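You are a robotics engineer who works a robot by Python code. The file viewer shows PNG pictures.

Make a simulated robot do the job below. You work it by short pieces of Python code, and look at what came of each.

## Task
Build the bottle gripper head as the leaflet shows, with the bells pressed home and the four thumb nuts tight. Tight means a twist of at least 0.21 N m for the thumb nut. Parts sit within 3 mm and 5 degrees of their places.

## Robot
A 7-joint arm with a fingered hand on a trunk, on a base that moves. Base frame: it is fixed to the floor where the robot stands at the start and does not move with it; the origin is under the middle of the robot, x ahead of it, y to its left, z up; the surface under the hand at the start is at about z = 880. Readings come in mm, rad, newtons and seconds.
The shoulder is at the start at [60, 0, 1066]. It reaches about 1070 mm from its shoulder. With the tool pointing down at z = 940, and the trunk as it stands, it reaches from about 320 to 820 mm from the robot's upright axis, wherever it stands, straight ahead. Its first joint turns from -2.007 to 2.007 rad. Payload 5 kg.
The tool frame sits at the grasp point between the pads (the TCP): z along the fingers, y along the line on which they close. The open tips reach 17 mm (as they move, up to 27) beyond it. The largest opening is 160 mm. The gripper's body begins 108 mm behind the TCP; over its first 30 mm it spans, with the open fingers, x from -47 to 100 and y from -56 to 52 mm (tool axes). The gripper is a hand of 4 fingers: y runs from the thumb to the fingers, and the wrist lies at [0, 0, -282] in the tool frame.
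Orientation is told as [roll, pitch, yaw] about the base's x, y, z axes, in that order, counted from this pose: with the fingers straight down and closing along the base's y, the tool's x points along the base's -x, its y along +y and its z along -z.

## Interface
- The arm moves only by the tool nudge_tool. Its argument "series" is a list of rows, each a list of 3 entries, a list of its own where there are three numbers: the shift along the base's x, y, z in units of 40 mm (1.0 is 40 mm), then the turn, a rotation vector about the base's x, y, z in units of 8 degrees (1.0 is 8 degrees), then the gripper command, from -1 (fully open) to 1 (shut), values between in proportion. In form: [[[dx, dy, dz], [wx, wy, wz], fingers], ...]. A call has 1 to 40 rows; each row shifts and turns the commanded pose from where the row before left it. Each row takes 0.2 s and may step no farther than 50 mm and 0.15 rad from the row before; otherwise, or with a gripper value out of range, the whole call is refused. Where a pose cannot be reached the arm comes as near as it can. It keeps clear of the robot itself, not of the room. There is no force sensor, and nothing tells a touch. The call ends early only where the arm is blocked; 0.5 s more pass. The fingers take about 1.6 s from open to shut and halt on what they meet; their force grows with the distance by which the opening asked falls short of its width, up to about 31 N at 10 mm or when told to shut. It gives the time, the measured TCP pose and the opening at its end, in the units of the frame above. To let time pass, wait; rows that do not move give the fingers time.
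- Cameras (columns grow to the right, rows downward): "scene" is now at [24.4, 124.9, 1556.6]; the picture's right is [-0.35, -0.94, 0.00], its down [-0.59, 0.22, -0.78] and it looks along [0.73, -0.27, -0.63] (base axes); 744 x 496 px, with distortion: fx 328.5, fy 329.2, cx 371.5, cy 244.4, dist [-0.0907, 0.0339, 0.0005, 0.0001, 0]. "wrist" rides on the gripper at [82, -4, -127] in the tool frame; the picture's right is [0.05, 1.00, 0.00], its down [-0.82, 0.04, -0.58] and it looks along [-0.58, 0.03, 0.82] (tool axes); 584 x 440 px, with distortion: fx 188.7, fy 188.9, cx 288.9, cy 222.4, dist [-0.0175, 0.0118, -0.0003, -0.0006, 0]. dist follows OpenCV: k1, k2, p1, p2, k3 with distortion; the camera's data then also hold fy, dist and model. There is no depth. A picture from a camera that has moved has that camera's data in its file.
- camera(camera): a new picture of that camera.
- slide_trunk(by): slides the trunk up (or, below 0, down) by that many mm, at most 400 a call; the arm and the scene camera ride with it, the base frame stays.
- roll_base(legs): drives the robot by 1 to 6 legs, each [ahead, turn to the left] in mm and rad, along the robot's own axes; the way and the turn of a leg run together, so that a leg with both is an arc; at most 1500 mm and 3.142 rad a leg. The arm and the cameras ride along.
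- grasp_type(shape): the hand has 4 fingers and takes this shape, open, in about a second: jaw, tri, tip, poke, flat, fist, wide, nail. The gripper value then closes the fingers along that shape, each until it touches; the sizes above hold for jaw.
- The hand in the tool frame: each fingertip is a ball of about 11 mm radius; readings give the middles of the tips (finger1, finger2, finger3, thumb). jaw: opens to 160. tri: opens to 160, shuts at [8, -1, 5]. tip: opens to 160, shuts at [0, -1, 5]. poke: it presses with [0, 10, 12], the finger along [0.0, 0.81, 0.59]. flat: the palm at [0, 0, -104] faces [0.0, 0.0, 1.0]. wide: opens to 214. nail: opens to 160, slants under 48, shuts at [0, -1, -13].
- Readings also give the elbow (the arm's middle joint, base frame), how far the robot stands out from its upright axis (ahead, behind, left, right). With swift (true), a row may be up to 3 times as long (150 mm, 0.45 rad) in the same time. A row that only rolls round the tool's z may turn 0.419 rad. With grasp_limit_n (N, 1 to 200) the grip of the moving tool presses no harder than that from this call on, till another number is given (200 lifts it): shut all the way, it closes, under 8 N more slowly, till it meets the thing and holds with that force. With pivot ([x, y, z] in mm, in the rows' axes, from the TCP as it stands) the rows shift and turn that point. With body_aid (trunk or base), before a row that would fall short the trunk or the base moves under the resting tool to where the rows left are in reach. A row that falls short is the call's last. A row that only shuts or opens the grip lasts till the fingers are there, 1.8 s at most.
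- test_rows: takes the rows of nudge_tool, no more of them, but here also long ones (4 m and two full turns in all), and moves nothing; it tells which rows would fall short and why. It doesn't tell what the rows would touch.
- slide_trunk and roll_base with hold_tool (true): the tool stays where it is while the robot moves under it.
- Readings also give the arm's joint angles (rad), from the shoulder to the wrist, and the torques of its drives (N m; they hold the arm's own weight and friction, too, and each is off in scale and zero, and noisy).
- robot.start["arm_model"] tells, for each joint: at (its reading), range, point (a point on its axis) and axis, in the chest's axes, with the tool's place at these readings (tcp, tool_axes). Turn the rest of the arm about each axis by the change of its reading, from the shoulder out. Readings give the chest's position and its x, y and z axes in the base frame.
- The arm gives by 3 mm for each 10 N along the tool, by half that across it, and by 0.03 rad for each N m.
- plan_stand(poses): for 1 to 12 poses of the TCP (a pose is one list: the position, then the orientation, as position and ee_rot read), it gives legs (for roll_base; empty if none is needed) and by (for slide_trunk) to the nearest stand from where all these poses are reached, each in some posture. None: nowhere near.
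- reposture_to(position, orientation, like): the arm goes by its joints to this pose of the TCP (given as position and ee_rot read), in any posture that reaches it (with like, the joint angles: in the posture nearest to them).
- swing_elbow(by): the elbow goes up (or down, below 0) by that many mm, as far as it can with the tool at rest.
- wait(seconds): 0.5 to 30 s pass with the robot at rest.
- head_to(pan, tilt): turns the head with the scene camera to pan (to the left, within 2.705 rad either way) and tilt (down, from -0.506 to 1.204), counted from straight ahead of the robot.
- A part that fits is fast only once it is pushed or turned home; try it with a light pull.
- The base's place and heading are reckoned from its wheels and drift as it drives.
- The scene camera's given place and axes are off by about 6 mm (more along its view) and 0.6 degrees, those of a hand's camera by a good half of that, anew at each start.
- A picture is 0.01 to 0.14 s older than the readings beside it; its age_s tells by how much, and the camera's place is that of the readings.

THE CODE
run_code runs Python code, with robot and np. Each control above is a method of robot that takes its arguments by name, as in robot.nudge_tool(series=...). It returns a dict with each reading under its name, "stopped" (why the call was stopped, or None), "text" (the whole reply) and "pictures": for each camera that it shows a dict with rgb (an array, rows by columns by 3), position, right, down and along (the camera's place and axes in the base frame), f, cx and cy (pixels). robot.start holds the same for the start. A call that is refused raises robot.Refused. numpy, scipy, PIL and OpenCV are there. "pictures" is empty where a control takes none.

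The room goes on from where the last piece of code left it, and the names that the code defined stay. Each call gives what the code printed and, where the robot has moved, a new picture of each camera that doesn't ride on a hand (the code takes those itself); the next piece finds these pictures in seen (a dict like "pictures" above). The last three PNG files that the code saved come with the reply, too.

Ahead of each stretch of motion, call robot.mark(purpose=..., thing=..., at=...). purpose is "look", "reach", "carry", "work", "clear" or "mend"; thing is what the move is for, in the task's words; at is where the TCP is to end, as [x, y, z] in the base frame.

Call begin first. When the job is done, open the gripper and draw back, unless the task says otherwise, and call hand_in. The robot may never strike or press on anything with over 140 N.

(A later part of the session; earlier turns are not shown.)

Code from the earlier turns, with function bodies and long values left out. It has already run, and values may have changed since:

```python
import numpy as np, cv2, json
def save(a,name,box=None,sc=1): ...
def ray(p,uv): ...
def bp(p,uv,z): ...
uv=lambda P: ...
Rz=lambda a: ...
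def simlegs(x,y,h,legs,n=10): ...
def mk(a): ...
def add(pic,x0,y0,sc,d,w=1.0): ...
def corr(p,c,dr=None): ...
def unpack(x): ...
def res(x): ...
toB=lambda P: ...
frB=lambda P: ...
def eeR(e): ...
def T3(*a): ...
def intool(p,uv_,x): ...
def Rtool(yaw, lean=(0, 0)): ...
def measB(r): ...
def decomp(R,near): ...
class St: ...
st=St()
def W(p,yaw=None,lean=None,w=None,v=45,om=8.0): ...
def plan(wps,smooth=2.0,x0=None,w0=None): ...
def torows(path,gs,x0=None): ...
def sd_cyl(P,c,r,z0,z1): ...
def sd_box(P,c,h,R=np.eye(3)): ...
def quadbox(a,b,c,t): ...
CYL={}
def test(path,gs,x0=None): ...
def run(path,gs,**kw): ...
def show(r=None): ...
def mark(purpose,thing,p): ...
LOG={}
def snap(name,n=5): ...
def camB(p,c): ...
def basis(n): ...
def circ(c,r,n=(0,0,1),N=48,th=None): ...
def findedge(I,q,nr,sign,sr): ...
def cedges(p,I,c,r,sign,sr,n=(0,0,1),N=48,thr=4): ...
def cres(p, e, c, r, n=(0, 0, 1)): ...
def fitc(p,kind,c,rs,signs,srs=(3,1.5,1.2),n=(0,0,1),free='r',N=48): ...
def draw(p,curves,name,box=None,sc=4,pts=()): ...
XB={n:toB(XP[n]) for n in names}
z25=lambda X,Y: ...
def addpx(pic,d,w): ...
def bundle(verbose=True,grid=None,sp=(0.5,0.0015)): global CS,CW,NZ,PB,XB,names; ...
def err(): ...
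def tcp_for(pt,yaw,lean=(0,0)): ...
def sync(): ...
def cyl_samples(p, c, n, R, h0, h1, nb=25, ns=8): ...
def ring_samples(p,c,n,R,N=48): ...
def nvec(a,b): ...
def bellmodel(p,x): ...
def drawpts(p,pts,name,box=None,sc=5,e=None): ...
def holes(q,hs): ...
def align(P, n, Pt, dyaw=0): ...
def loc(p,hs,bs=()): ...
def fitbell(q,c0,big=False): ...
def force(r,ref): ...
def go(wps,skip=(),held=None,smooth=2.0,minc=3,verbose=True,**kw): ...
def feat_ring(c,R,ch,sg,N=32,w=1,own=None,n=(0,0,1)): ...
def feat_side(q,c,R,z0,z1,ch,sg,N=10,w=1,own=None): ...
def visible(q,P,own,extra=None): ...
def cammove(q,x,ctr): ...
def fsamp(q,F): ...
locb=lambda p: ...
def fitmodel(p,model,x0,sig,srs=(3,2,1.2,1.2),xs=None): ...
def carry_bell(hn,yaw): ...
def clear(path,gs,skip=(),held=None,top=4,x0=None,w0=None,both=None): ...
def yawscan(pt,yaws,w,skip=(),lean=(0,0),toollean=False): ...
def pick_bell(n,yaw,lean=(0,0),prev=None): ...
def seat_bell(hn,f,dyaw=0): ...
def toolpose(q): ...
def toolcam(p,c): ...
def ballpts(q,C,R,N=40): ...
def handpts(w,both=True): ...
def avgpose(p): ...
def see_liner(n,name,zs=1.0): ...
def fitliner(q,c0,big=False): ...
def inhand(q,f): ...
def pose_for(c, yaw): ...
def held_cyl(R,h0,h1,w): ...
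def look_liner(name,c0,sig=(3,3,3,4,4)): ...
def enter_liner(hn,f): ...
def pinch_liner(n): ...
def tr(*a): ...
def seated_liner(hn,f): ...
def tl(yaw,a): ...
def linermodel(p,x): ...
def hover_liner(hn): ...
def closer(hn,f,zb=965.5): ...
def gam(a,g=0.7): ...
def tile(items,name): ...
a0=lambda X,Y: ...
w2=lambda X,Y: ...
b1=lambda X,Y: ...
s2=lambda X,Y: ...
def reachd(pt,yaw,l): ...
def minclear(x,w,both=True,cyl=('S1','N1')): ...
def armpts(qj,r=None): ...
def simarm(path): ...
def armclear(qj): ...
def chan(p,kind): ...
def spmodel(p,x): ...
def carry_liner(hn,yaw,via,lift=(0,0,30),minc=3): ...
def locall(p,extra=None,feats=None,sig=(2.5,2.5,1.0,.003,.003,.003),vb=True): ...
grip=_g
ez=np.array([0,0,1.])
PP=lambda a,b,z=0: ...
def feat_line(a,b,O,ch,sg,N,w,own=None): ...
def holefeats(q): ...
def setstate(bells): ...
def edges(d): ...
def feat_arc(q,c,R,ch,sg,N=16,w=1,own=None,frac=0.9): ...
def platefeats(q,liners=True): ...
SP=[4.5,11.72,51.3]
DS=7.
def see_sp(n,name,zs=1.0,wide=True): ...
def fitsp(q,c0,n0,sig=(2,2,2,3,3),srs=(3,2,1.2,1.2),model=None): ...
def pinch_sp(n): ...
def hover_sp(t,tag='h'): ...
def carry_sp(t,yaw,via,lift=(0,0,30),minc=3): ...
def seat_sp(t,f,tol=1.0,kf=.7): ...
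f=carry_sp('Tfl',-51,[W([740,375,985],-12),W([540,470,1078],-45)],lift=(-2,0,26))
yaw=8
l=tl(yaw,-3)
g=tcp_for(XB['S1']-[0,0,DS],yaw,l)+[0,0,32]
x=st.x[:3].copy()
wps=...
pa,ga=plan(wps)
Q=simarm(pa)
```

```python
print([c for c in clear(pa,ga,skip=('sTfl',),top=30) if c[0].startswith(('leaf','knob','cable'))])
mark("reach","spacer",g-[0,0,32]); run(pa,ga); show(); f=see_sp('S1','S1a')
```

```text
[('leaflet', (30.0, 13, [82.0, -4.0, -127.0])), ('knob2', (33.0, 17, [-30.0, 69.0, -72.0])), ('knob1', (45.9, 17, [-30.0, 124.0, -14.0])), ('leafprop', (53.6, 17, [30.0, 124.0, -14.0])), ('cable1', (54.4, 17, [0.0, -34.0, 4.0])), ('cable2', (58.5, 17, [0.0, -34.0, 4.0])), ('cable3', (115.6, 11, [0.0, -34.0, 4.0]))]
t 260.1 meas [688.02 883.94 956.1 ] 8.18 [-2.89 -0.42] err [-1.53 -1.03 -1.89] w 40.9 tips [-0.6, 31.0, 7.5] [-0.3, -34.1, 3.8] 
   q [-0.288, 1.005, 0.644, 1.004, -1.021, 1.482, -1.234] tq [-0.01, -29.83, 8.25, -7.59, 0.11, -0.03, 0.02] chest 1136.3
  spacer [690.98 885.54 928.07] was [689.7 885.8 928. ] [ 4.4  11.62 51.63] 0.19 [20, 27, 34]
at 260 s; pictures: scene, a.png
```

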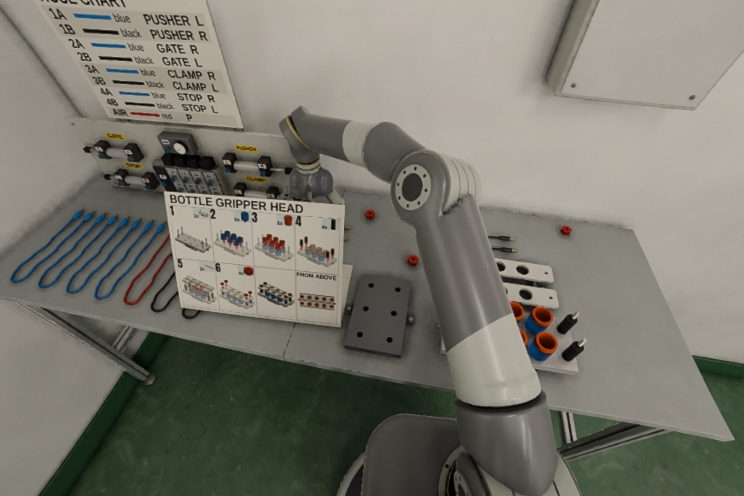

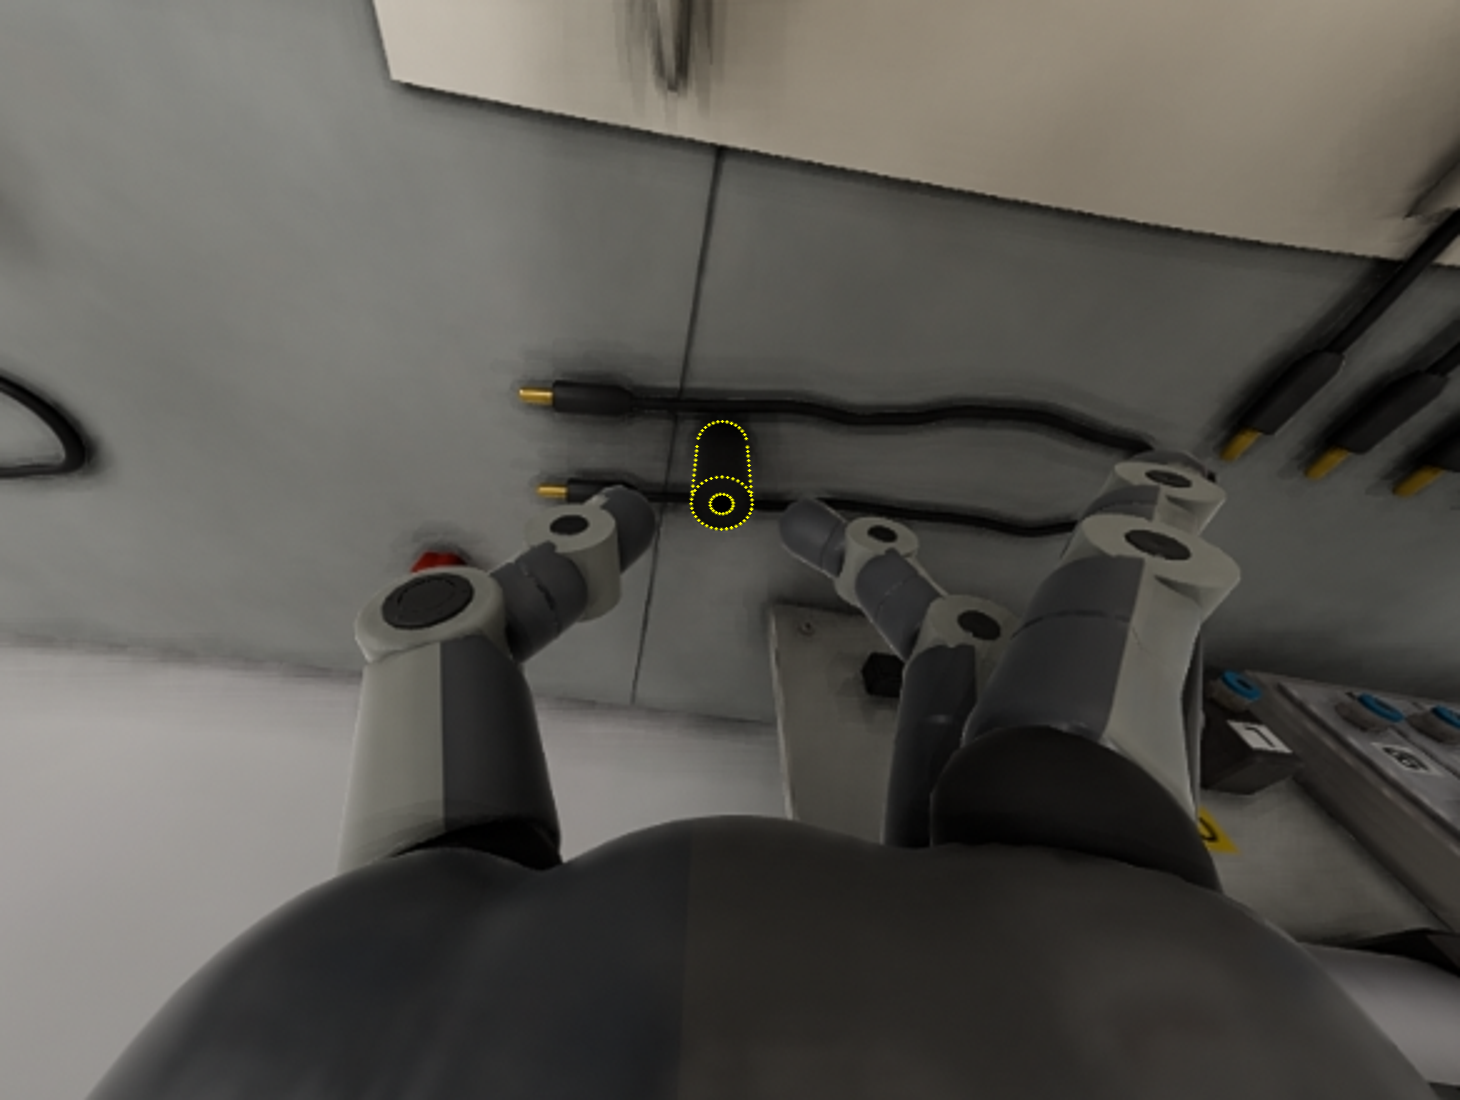

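```python
q=avgpose(LOG['S1a']); print(q['position'],bp(q,np.array([675,88])/2.5,882),bp(q,np.array([1410,212])/2.5,882),bp(q,np.array([393,78])/2.5,882),st.r['fingertips'])
print(ray(q,np.array([668,0])/2.5),ray(q,np.array([1459,150])/2.5))
save(gam(LOG['S1a']['rgb']) if False else LOG['S1a']['rgb'],'a.png',(220,0,584,140),4)
```

```text
[ 597.19  868.62 1081.56] [577.16 849.96 882.  ] [ 564.28 1097.09  882.  ] [591.49 766.9  882.  ] [[29.8, 122.5, -13.5], [-0.6, 31.0, 7.5], [-29.8, 123.7, -15.1], [-0.3, -34.1, 3.8]]
[[-0.18 -0.11 -0.98]] [[-0.15  0.74 -0.66]]
at 260 s; pictures: a.png
```

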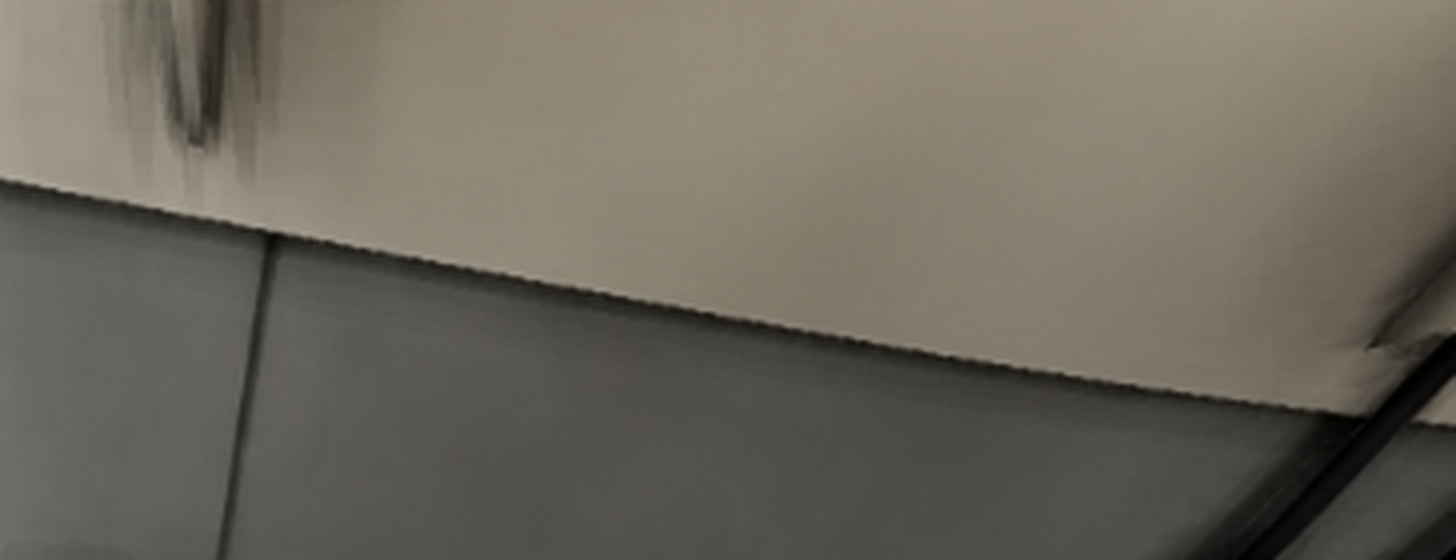

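```python
pinch_sp('S1')
```

```text
rows 4 [('panelparts', (24.4, 3, [-30.0, 124.0, -14.0])), ('cable1', (25.1, 3, [0.0, -34.0, 4.0])), ('cable2', (30.1, 3, [0.0, -34.0, 4.0]))]
t 261.2 meas [688.84 884.55 924.9 ] 8.18 [-2.89 -0.42] err [-2.92 -0.78 -2.49] w 40.9 tips [-0.6, 31.0, 7.5] [-0.3, -34.1, 3.8] 
   q [-0.29, 1.045, 0.635, 1.014, -1.018, 1.422, -1.203] tq [0.14, -30.28, 8.32, -7.4, -0.03, -0.05, -0.03] chest 1136.3
  spacer [690.49 886.33 928.39] was [690.98 885.54 928.07] [ 4.38 11.7  51.78] 0.1 [20, 30, 28]
  off [1.13 0.99 1.64]
t 262.9 meas [688.77 884.47 925.1 ] 8.18 [-2.88 -0.53] err [-2.98 -0.86 -2.29] w 20.4 tips [-0.3, 19.1, 5.7] [1.1, -22.1, 4.2] 
   q [-0.29, 1.045, 0.635, 1.016, -1.018, 1.421, -1.201] tq [-0.6, -29.91, 8.06, -7.87, -0.09, 0.03, -0.06] chest 1136.3
  spacer [690.55 885.24 929.17   0.04   0.06   4.43  11.72  51.31] bottom [690.51 885.18 877.87] 0.2 [20, 31, 28]
  in hand [-1.72  0.65 -4.14] [-0.05  0.   -1.  ]
at 263 s; pictures: scene, a.png, b.png
```

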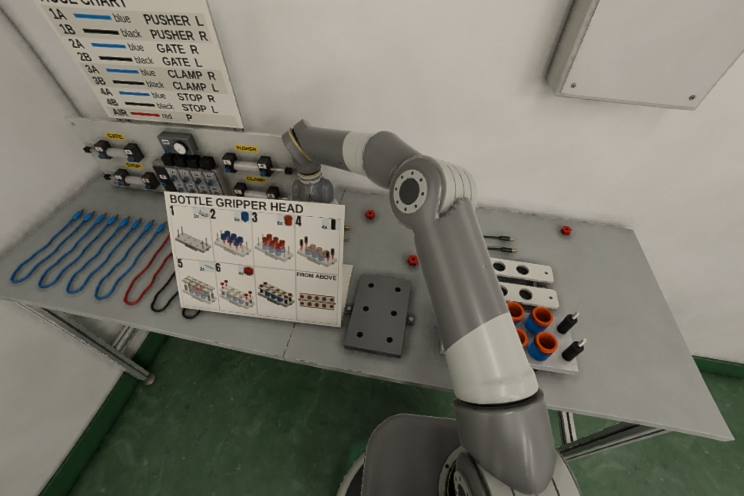

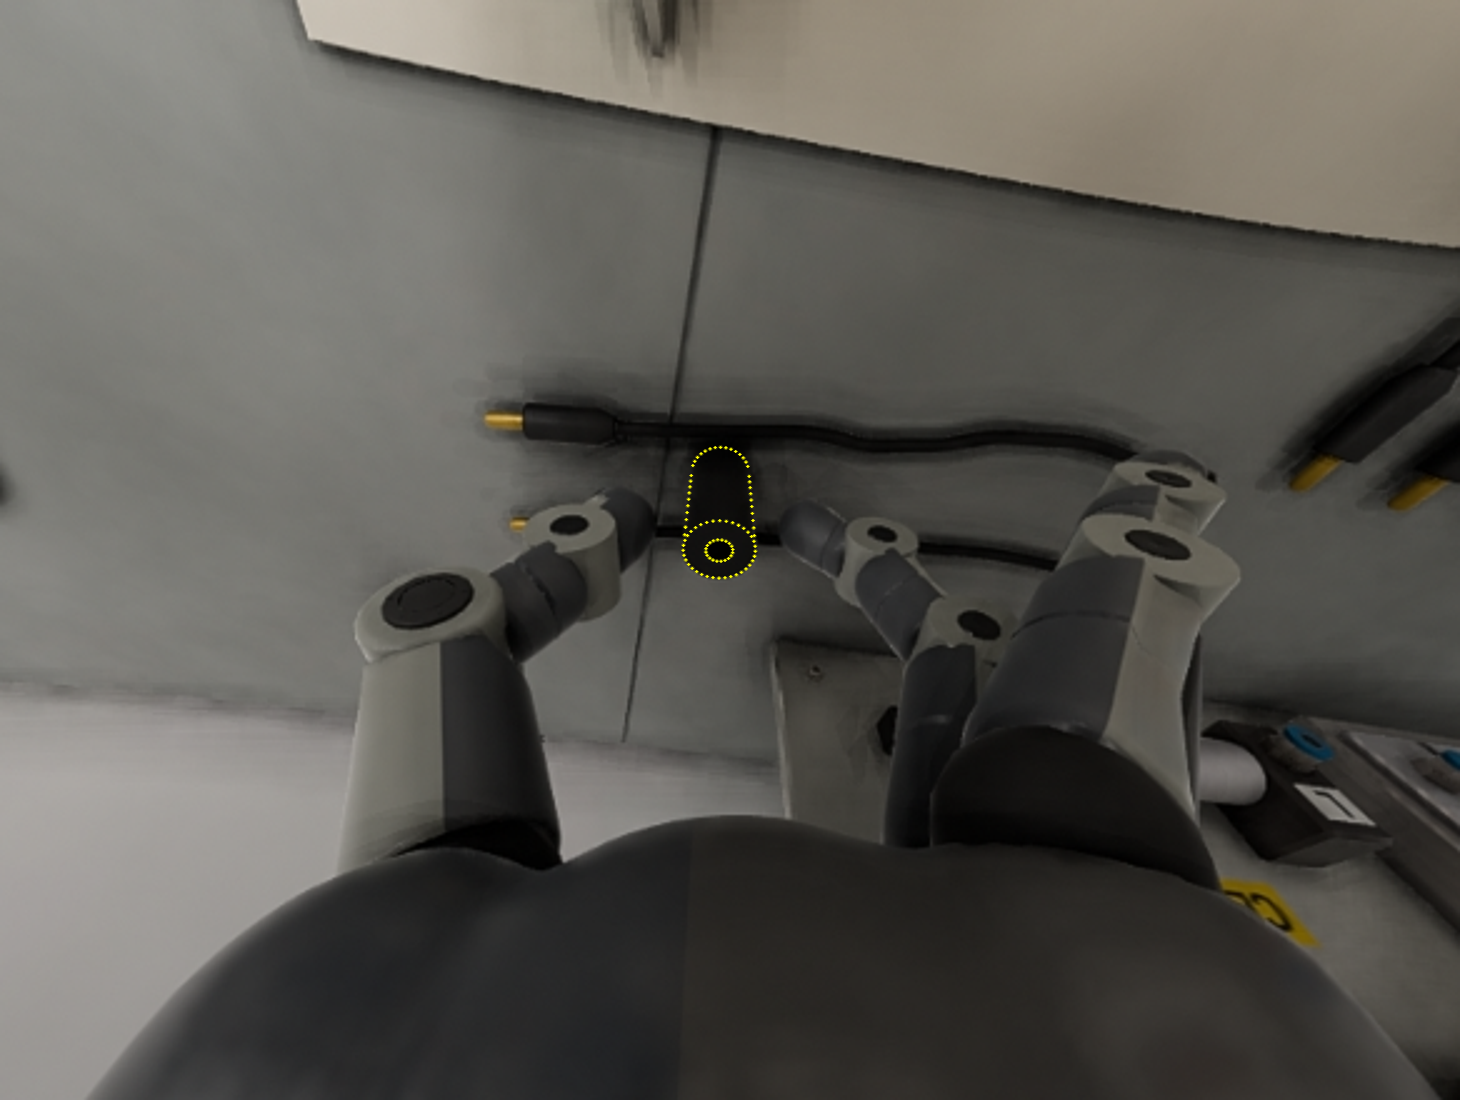

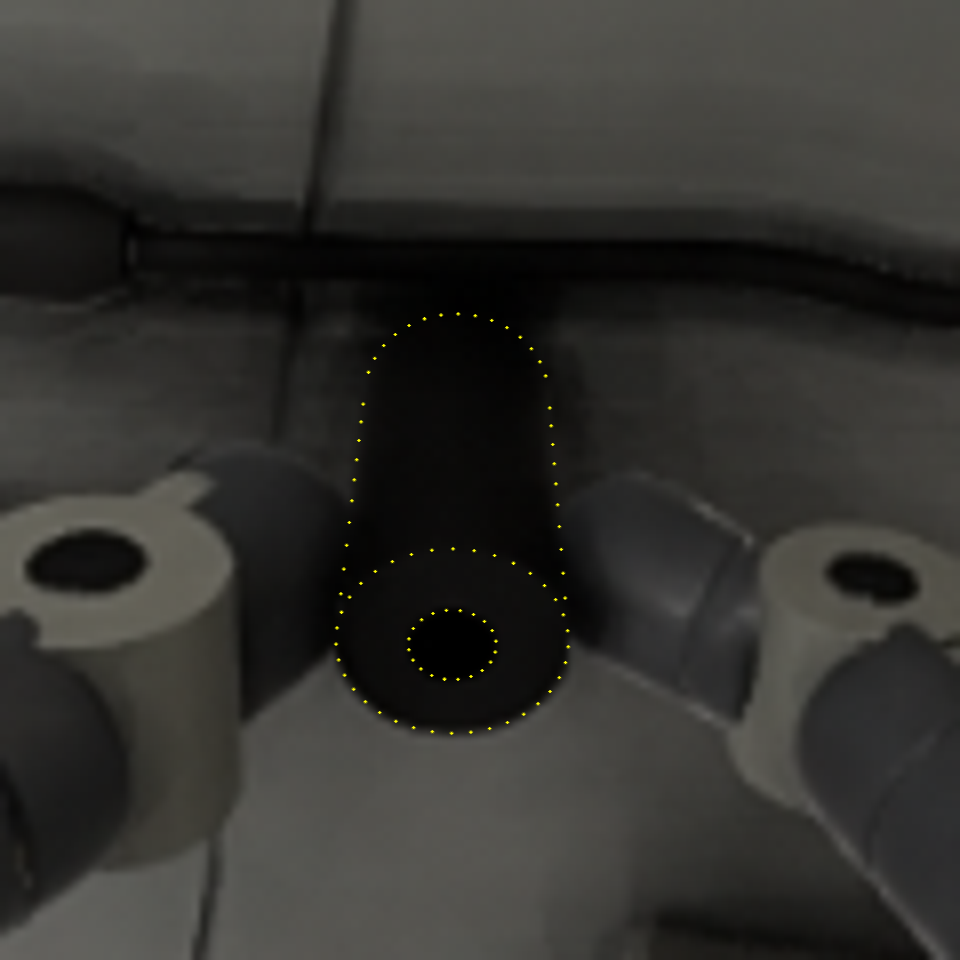

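```python
OFF=np.array([3.5,1.6,1.0])
g,l=pose_for(XB['Tnl']+[0,0,SP[2]+7],-48); print(test(np.array([np.r_[695,700,1020,5,l],np.r_[g,-48,l],np.r_[g-[0,0,88],-48,l]]),[0,0,0]))
f=carry_sp('Tnl',-48,[W([692,830,985]),W([690,680,1020],0),W([480,545,1082],-42)],lift=(0,0,28))
```

```text
every row is in reach
fingertips at the last pose, as now bent (base frame): [[741.0, 65.0, 968.0], [649.0, 43.0, 962.0], [739.0, 5.0, 974.0], [608.0, 47.0, 963.0]]
[ 397.84  497.7  1058.24] [-2.09  2.15]
rows 20 [('cable1', (2.7, 0, [6.0, 1.0, 40.0])), ('Tnl', (8.3, 19, [4.0, -3.0, 40.0])), ('cable2', (9.9, 0, [-4.0, 1.0, 40.0]))]
Traceback (most recent call last):
  File "code100", line 3, in <module>
    f=carry_sp('Tnl',-48,[W([692,830,985]),W([690,680,1020],0),W([480,545,1082],-42)],lift=(0,0,28))
  File "code78", line 11, in carry_sp
    go([W(x+lift,v=20)]+via+[W(g+[2,0,22],yaw,l,v=30),W(g+[0,0,8],v=12),W(g,v=6)],held=held_cyl(12,0,51,23),skip=('bench',),minc=minc)
    ~~^^^^^^^^^^^^^^^^^^^^^^^^^^^^^^^^^^^^^^^^^^^^^^^^^^^^^^^^^^^^^^^^^^^^^^^^^^^^^^^^^^^^^^^^^^^^^^^^^^^^^^^^^^^^^^^^^^^^^^^^^^^^^^^^
  File "code28", line 5, in go
    if c[0][1][0]<minc: raise RuntimeError('too close')
                        ^^^^^^^^^^^^^^^^^^^^^^^^^^^^^^^
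RuntimeError: too close
at 263 s; pictures: scene
```

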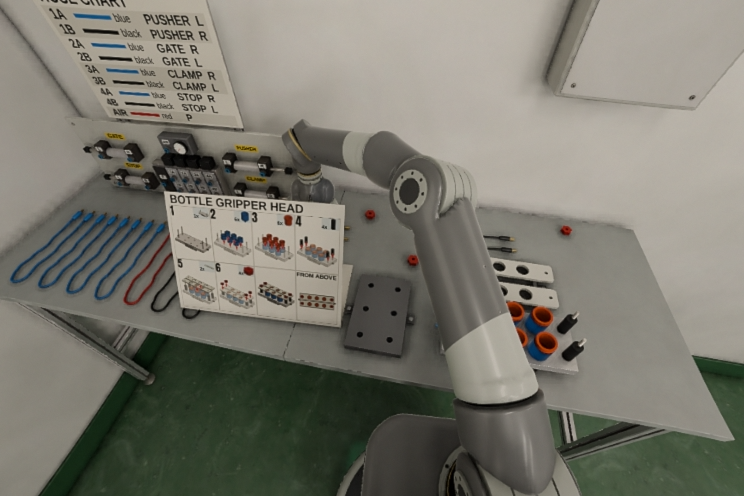

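```python
f=carry_sp('Tnl',-48,[W([692,830,985]),W([690,680,1020],0),W([480,545,1082],-42)],lift=(0.5,0,30),minc=2)
```

```text
[ 397.84  497.7  1058.24] [-2.09  2.15]
rows 20 [('cable1', (2.7, 0, [6.0, 1.0, 40.0])), ('Tnl', (8.3, 19, [4.0, -3.0, 40.0])), ('cable2', (9.9, 0, [-4.0, 1.0, 40.0]))]
t 267.2 meas [ 396.84  496.85 1056.4 ] -47.85 [-2.13  2.09] err [-1.   -0.85 -1.84] w 20.4 tips [-0.3, 19.1, 5.7] [1.1, -22.1, 4.2] 
   q [0.452, -0.295, 0.506, 2.405, -0.187, 1.133, -1.021] tq [0.09, -4.81, -2.63, -8.42, -0.24, -0.05, 0.03] chest 1135.5
  loc [-2.19 -0.9  -0.94] [0.53 1.1  3.68] sd [0.49 0.48 0.62] 0.33 [25, 18, 5, 10, 5, 11, 19, 22, 17, 19, 16]
  spacer [ 396.51  496.24 1059.9     0.31    0.75    4.32   11.74   51.31] bottom [ 396.24  495.57 1008.61] 0.12 [20, 32, 33]
  in hand [-1.83  0.73 -4.53] [-0.05  0.01 -1.  ]
  stud [ 395.82  495.41 1003.16] miss [0.42 0.15 5.44] et [-2.93 -0.77 -2.96]
at 267 s; pictures: scene, a.png
```

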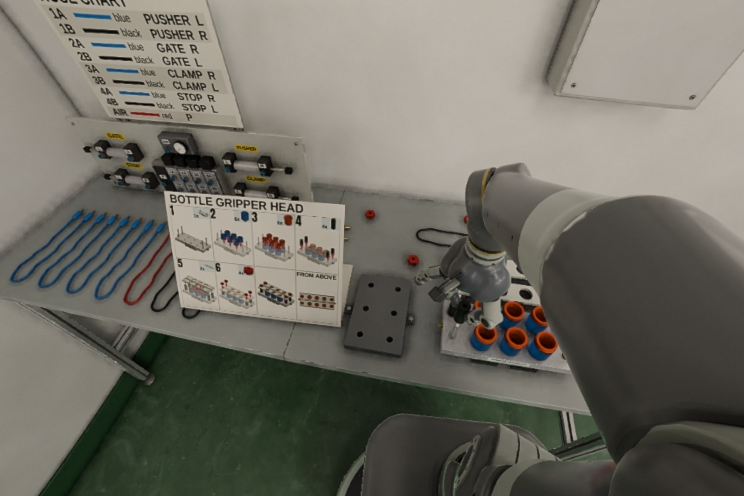

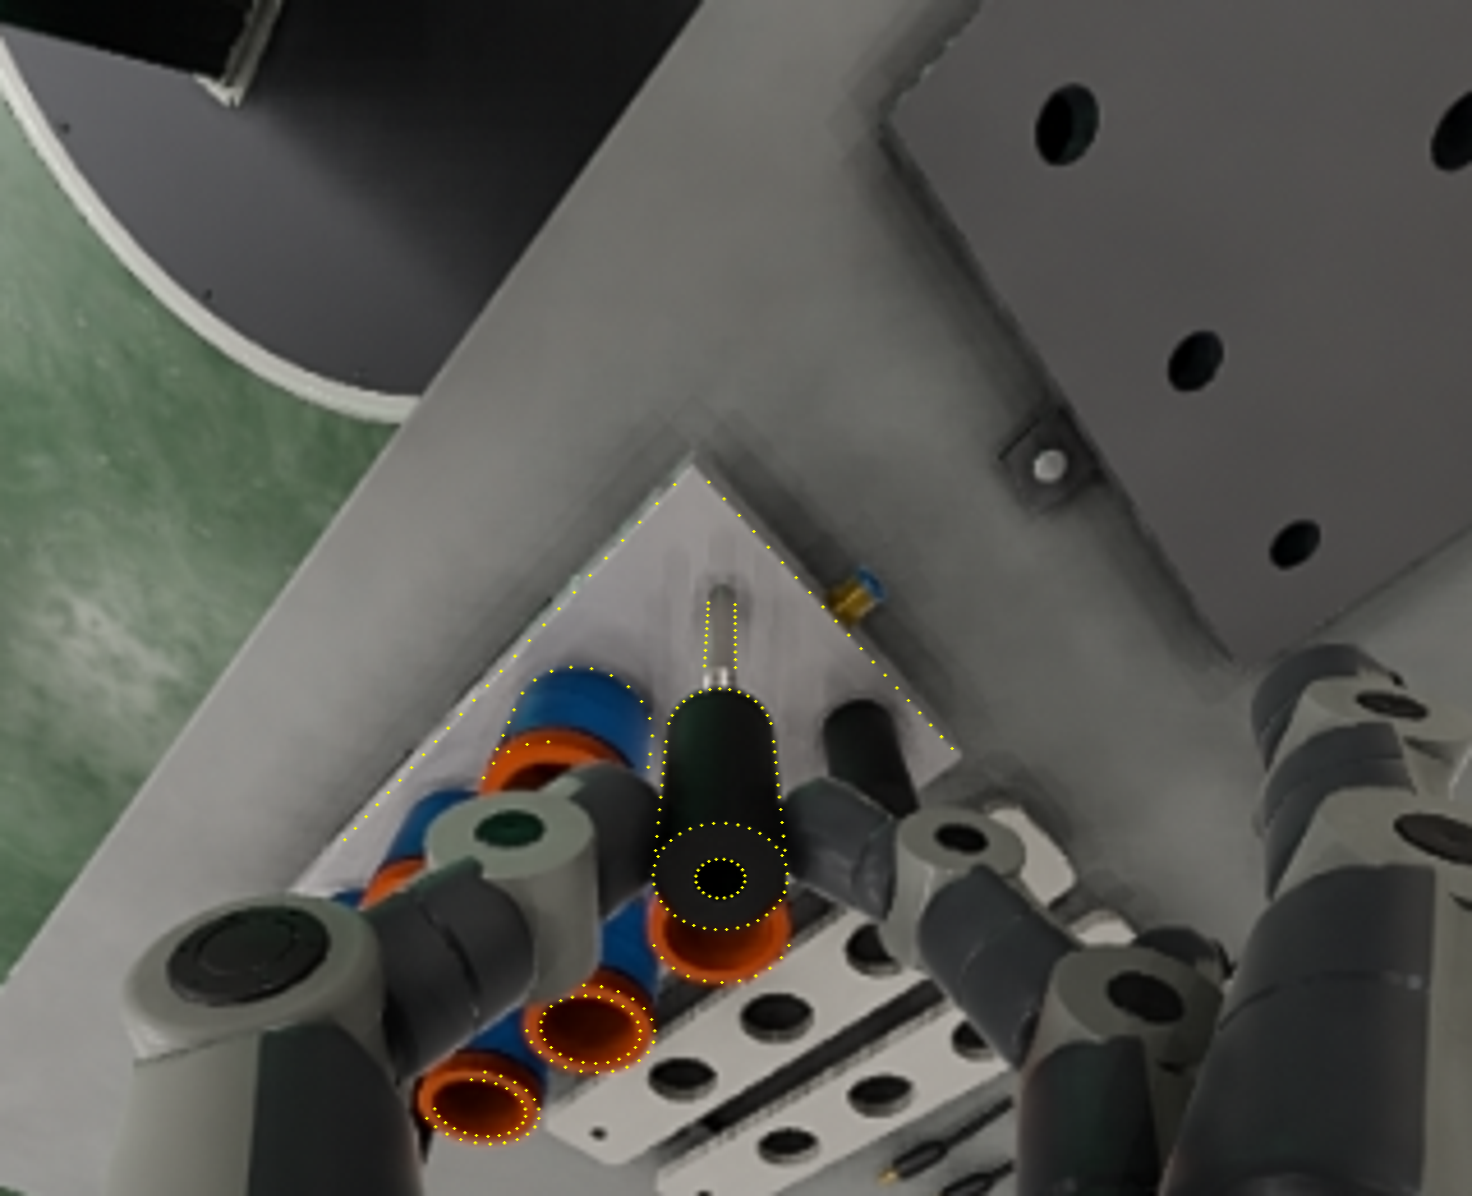

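```python
seat_sp('Tnl',f,kf=0.4)
```

```text
force [-2.06  0.39  3.07] err [-1.29  0.04 -2.29]
  loc [-0.89  0.6  -0.74] [0.08 0.86 4.37] sd [0.49 0.46 0.61] 0.31 [23, 19, 10, 16, 14, 23, 24, 18, 24, 13]
  spacer [ 396.71  495.96 1048.26    0.22    0.8     4.31   11.74   51.32] bottom [396.52 495.25 996.97] 0.1 [20, 33, 33]
  in hand [-1.67  0.75 -4.78] [-0.05  0.01 -1.  ]
  stud [ 395.82  495.41 1003.16] miss [ 0.7  -0.17 -6.2 ] et [-2.45 -1.13 -3.39]
rows 9 [('lHnl', (19.7, 8, [0.0, -20.0, -8.0])), ('iHnl', (22.0, 8, [0.0, -12.0, 4.0])), ('sTfl', (24.7, 8, [0.0, 29.0, -13.0]))]
t 270.6 meas [394.45 497.95 971.7 ] -47.85 [-2.13  2.09] err [-2.66  0.45 -1.43] w 21.1 tips [-0.3, 19.1, 5.7] [1.1, -22.1, 4.2] 
   q [0.459, -0.113, 0.569, 2.524, -0.178, 0.796, -0.803] tq [-0.18, -7.67, -1.66, -6.23, -0.16, 0.17, -0.06] chest 1135.5
[-8.37 -0.2  11.55]
  loc [-1.2   0.81 -1.03] [1.29 0.51 0.59] sd [0.55 0.55 0.56] 0.24 [9, 5, 11, 11, 2, 0, 24, 24, 4, 24, 22, 4]
  spacer [395.95 496.   977.21  -1.     2.34   4.53  11.74  51.3 ] bottom [396.85 493.91 925.96] 0.42 [3, 26, 21]
  in hand [-3.35  0.92 -5.52] [-0.01  0.02 -1.  ]
  stud [ 395.82  495.41 1003.16] miss [  1.03  -1.5  -77.2 ] et [-3.89  0.16 -1.6 ]
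Traceback (most recent call last):
  File "code102", line 1, in <module>
    seat_sp('Tnl',f,kf=0.4)
    ~~~~~~~^^^^^^^^^^^^^^^^
  File "code90", line 14, in seat_sp
    if f['tip'][2]>925.5: raise RuntimeError('not down')
                          ^^^^^^^^^^^^^^^^^^^^^^^^^^^^^^
RuntimeError: not down
at 271 s; pictures: scene, a.png
```

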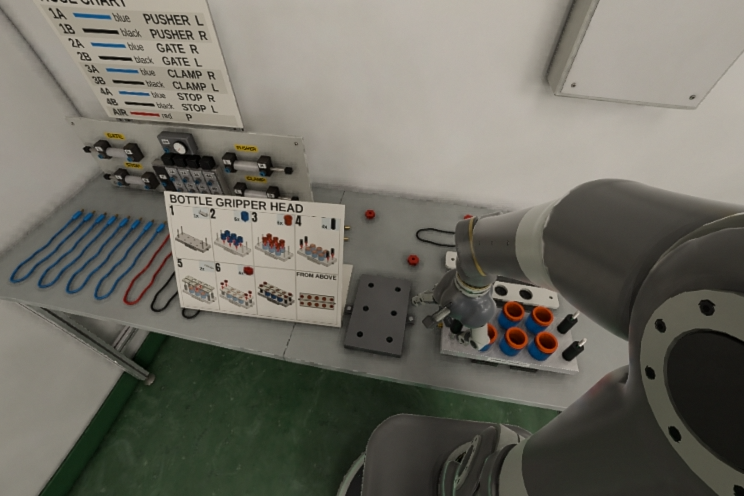

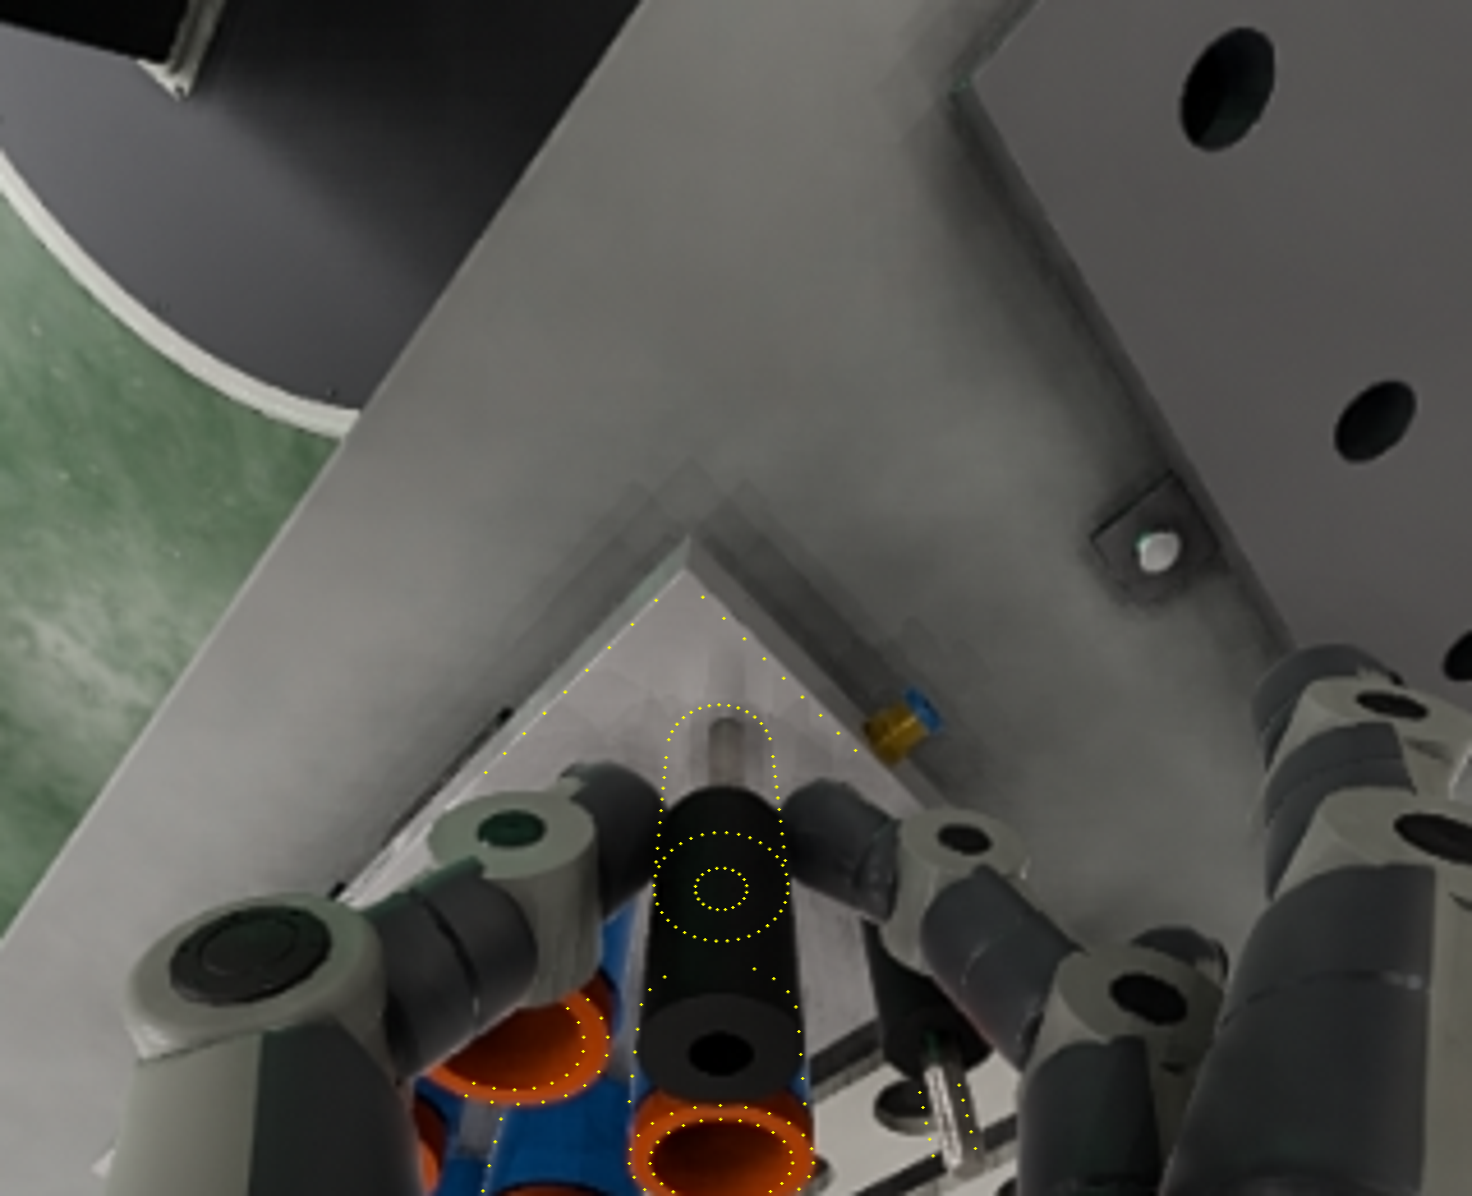

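```python
p=LOG['sTnldn']; q=avgpose(p)
for z in(1000,1005,1010,1015): print(z,bp(q,np.array([130+720/4.6,30+1054/4.6]),z))
c0=bp(q,np.array([130+720/4.6,30+1054/4.6]),1008); f=fitsp(q,c0,ez,sig=(3,3,4,3,3)); drawpts(q,f['pts'],'a.png',(220,160,360,300),8); inhand(q,f); print(XB['Tnl'],toolpose(q)[0])
```

```text
1000 [ 410.23  483.01 1000.  ]
1005 [ 406.18  487.21 1005.  ]
1010 [ 402.13  491.41 1010.  ]
1015 [ 398.08  495.6  1015.  ]
  spacer [ 397.19  496.23 1015.57    0.33   -0.12    4.42   11.77   51.34] bottom [396.89 496.33 964.27] 0.19 [20, 34, 30]
  in hand [ -4.98   1.33 -43.25] [-0.06  0.01 -1.  ]
[ 395.82  495.41 1003.16] [394.44 497.43 972.11]
at 271 s; pictures: a.png
```

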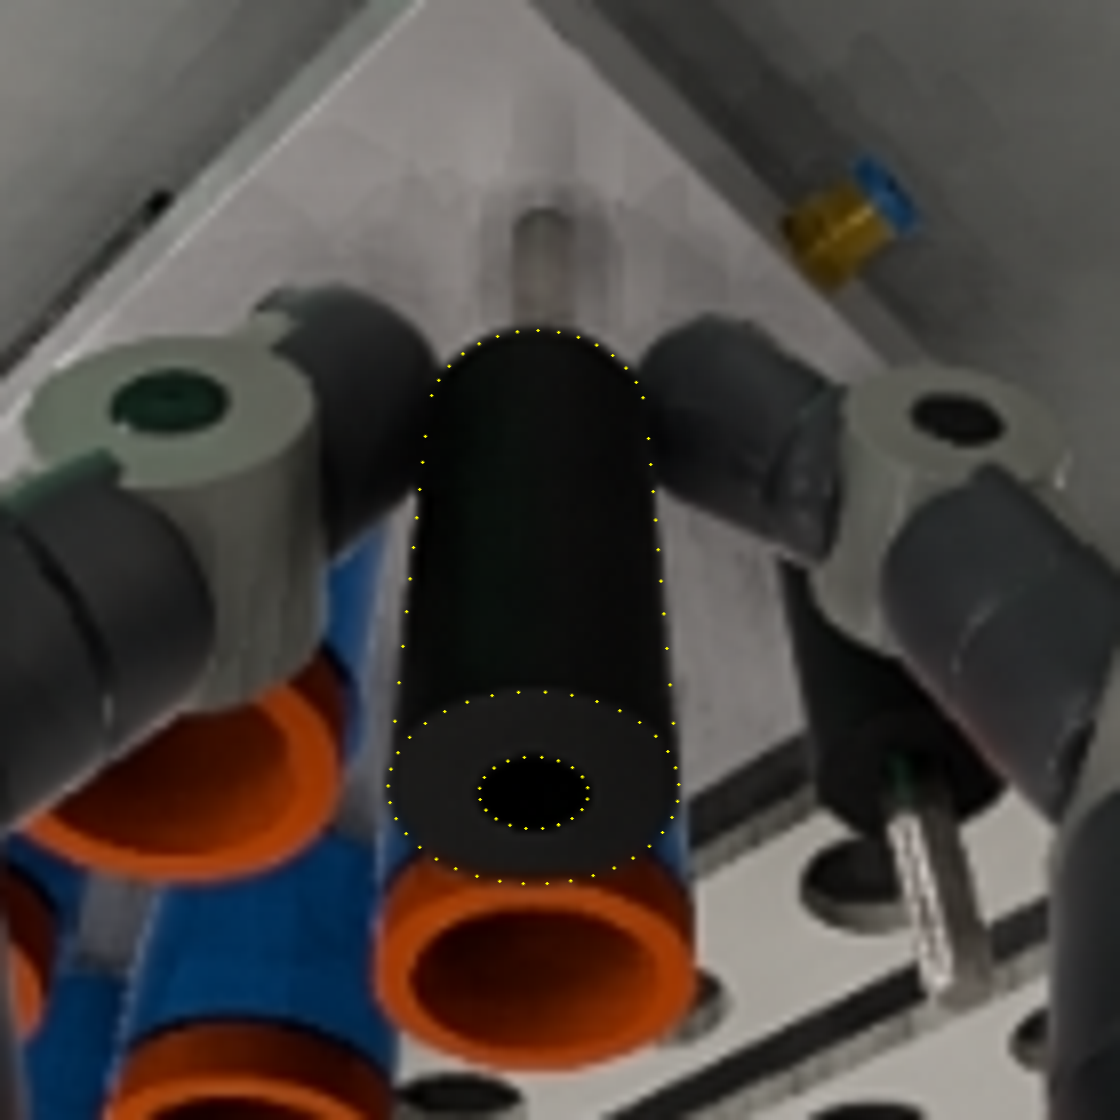

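```python
x=st.x[:3].copy()
for dz in(15,20,25,28):
    y=st.x.copy(); y[:3]+=[1.5,-1.1,-dz]; print(dz,clear([y],[34],skip=('Tnl',),x0=y,w0=34,both=True,top=4),clear([y],[22],skip=('Tnl',),x0=y,w0=22,both=True,top=1),test(np.array([y]),[0])[:60],reachd(y[:3]-[0,0,5],y[3],y[4:])[0])
```

```text
15 [('Tfl', (9.2, 0, [-30.0, 64.0, -53.0])), ('lHnl', (11.0, 0, [0.0, -38.0, -14.0])), ('iHnl', (11.1, 0, [0.0, -35.0, -8.0])), ('sTfl', (15.4, 0, [-30.0, 77.0, -30.0]))] [('Tfl', (9.2, 0, [-30.0, 64.0, -53.0]))] every row is in reach
fingertips at the last pose, as now be 311.4723114226332
20 [('Tfl', (7.7, 0, [-30.0, 64.0, -53.0])), ('iHnl', (10.7, 0, [0.0, -35.0, -8.0])), ('lHnl', (10.8, 0, [0.0, -44.0, -23.0])), ('sTfl', (13.0, 0, [-30.0, 77.0, -30.0]))] [('Tfl', (7.7, 0, [-30.0, 64.0, -53.0]))] every row is in reach
fingertips at the last pose, as now be 309.8284767367366
25 [('Tfl', (7.2, 0, [-30.0, 64.0, -53.0])), ('plate', (8.3, 0, [0.0, -30.0, 4.0])), ('lHnl', (10.3, 0, [0.0, -44.0, -23.0])), ('iHnl', (10.4, 0, [0.0, -38.0, -14.0]))] [('Tfl', (7.2, 0, [-30.0, 64.0, -53.0]))] every row is in reach
fingertips at the last pose, as now be 308.2569856646484
28 [('plate', (5.3, 0, [0.0, -30.0, 4.0])), ('Tfl', (7.2, 0, [-30.0, 64.0, -53.0])), ('sTfl', (9.5, 0, [-30.0, 71.0, -41.0])), ('lHnl', (10.3, 0, [0.0, -44.0, -23.0]))] [('plate', (5.3, 0, [0.0, -24.0, 4.0]))] every row is in reach
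fingertips at the last pose, as now be 307.34927971199886
at 271 s; pictures: scene
```

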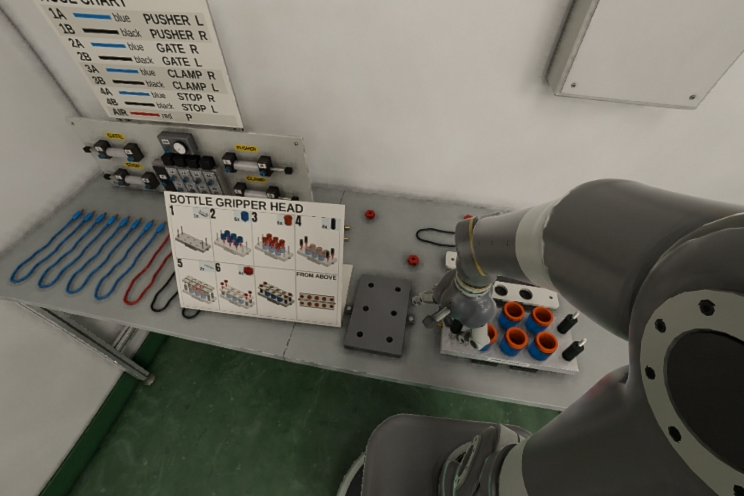

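```python
mark("mend","spacer",x+[1.5,-1.1,-20])
go([W(x+[1.5,-1.1,0],v=2),W(x+[1.7,-1.2,-20],v=6)],smooth=0.5,skip=('Tnl',)); show()
p=snap('Tnlm',4); q=avgpose(p); pm,Rm=toolpose(q); f=fitsp(q,pm+Rm@st.hc,ez,sig=(3,3,4,3,3)); drawpts(q,f['pts'],'a.png',(220,160,360,300),8); inhand(q,f)
```

```text
rows 5 [('lHnl', (12.5, 4, [0.0, -32.0, -23.0])), ('plate', (13.3, 4, [0.0, -12.0, 4.0])), ('iHnl', (15.1, 4, [0.0, -24.0, -14.0]))]
t 271.9 meas [397.09 497.57 952.8 ] -47.85 [-2.13  2.09] err [-1.72  1.27 -0.33] w 19.4 tips [-0.3, 19.1, 5.7] [1.1, -22.1, 4.2] 
   q [0.461, -0.047, 0.583, 2.538, -0.215, 0.714, -0.719] tq [0.32, -8.44, -1.75, -7.07, -0.6, -0.44, -0.09] chest 1135.6
  spacer [398.41 497.13 996.15  -0.39   0.83   4.65  11.66  51.34] bottom [398.76 496.39 944.85] 0.11 [12, 35, 34]
  in hand [ -2.97   1.35 -44.09] [-0.04  0.01 -1.  ]
at 272 s; pictures: scene, a.png
```

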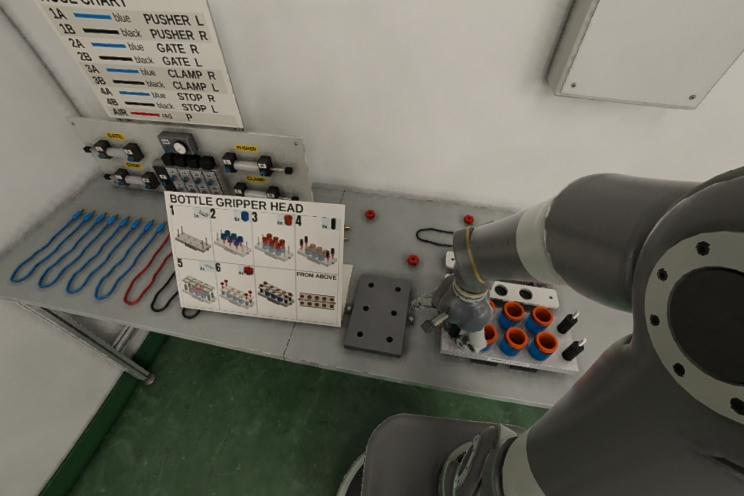

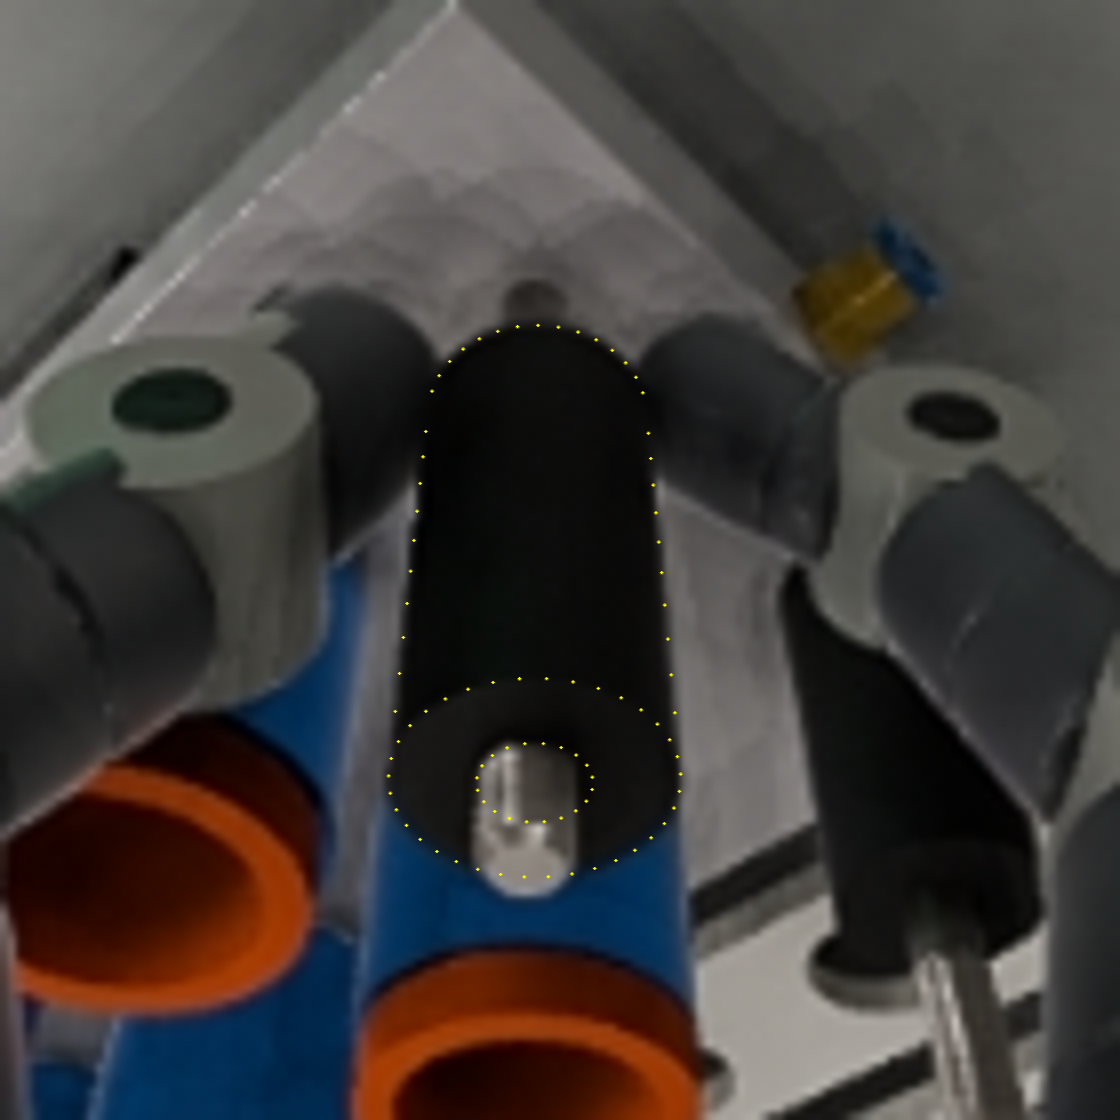

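```python
mark("clear","spacer",st.x[:3]+[0,0,90]); grip(36); show()
p=snap('Tnlr',4); q=avgpose(p); f=fitsp(q,np.r_[XB['Tnl'][:2]+[1.5,1],974.5],ez,sig=(3,3,4,3,3)); drawpts(q,f['pts'],'a.png',(200,140,380,300),7)
CYL['sTnl']=[XB['Tnl'][:2].copy(),12,922,974]
```

```text
t 273.4 meas [398.27 496.34 950.7 ] -47.85 [-2.13  2.09] err [-0.54  0.04 -2.43] w 34.8 tips [0.3, 27.9, 7.3] [0.3, -30.8, 4.1] 
   q [0.461, -0.047, 0.583, 2.538, -0.215, 0.712, -0.721] tq [-0.19, -8.05, -0.62, -6.69, -0.1, 0.02, 0.02] chest 1135.5
  spacer [398.49 496.53 973.8   -0.29   0.62   4.45  11.69  51.31] bottom [398.74 495.97 922.51] 0.16 [17, 27, 35]
at 273 s; pictures: scene, a.png
```

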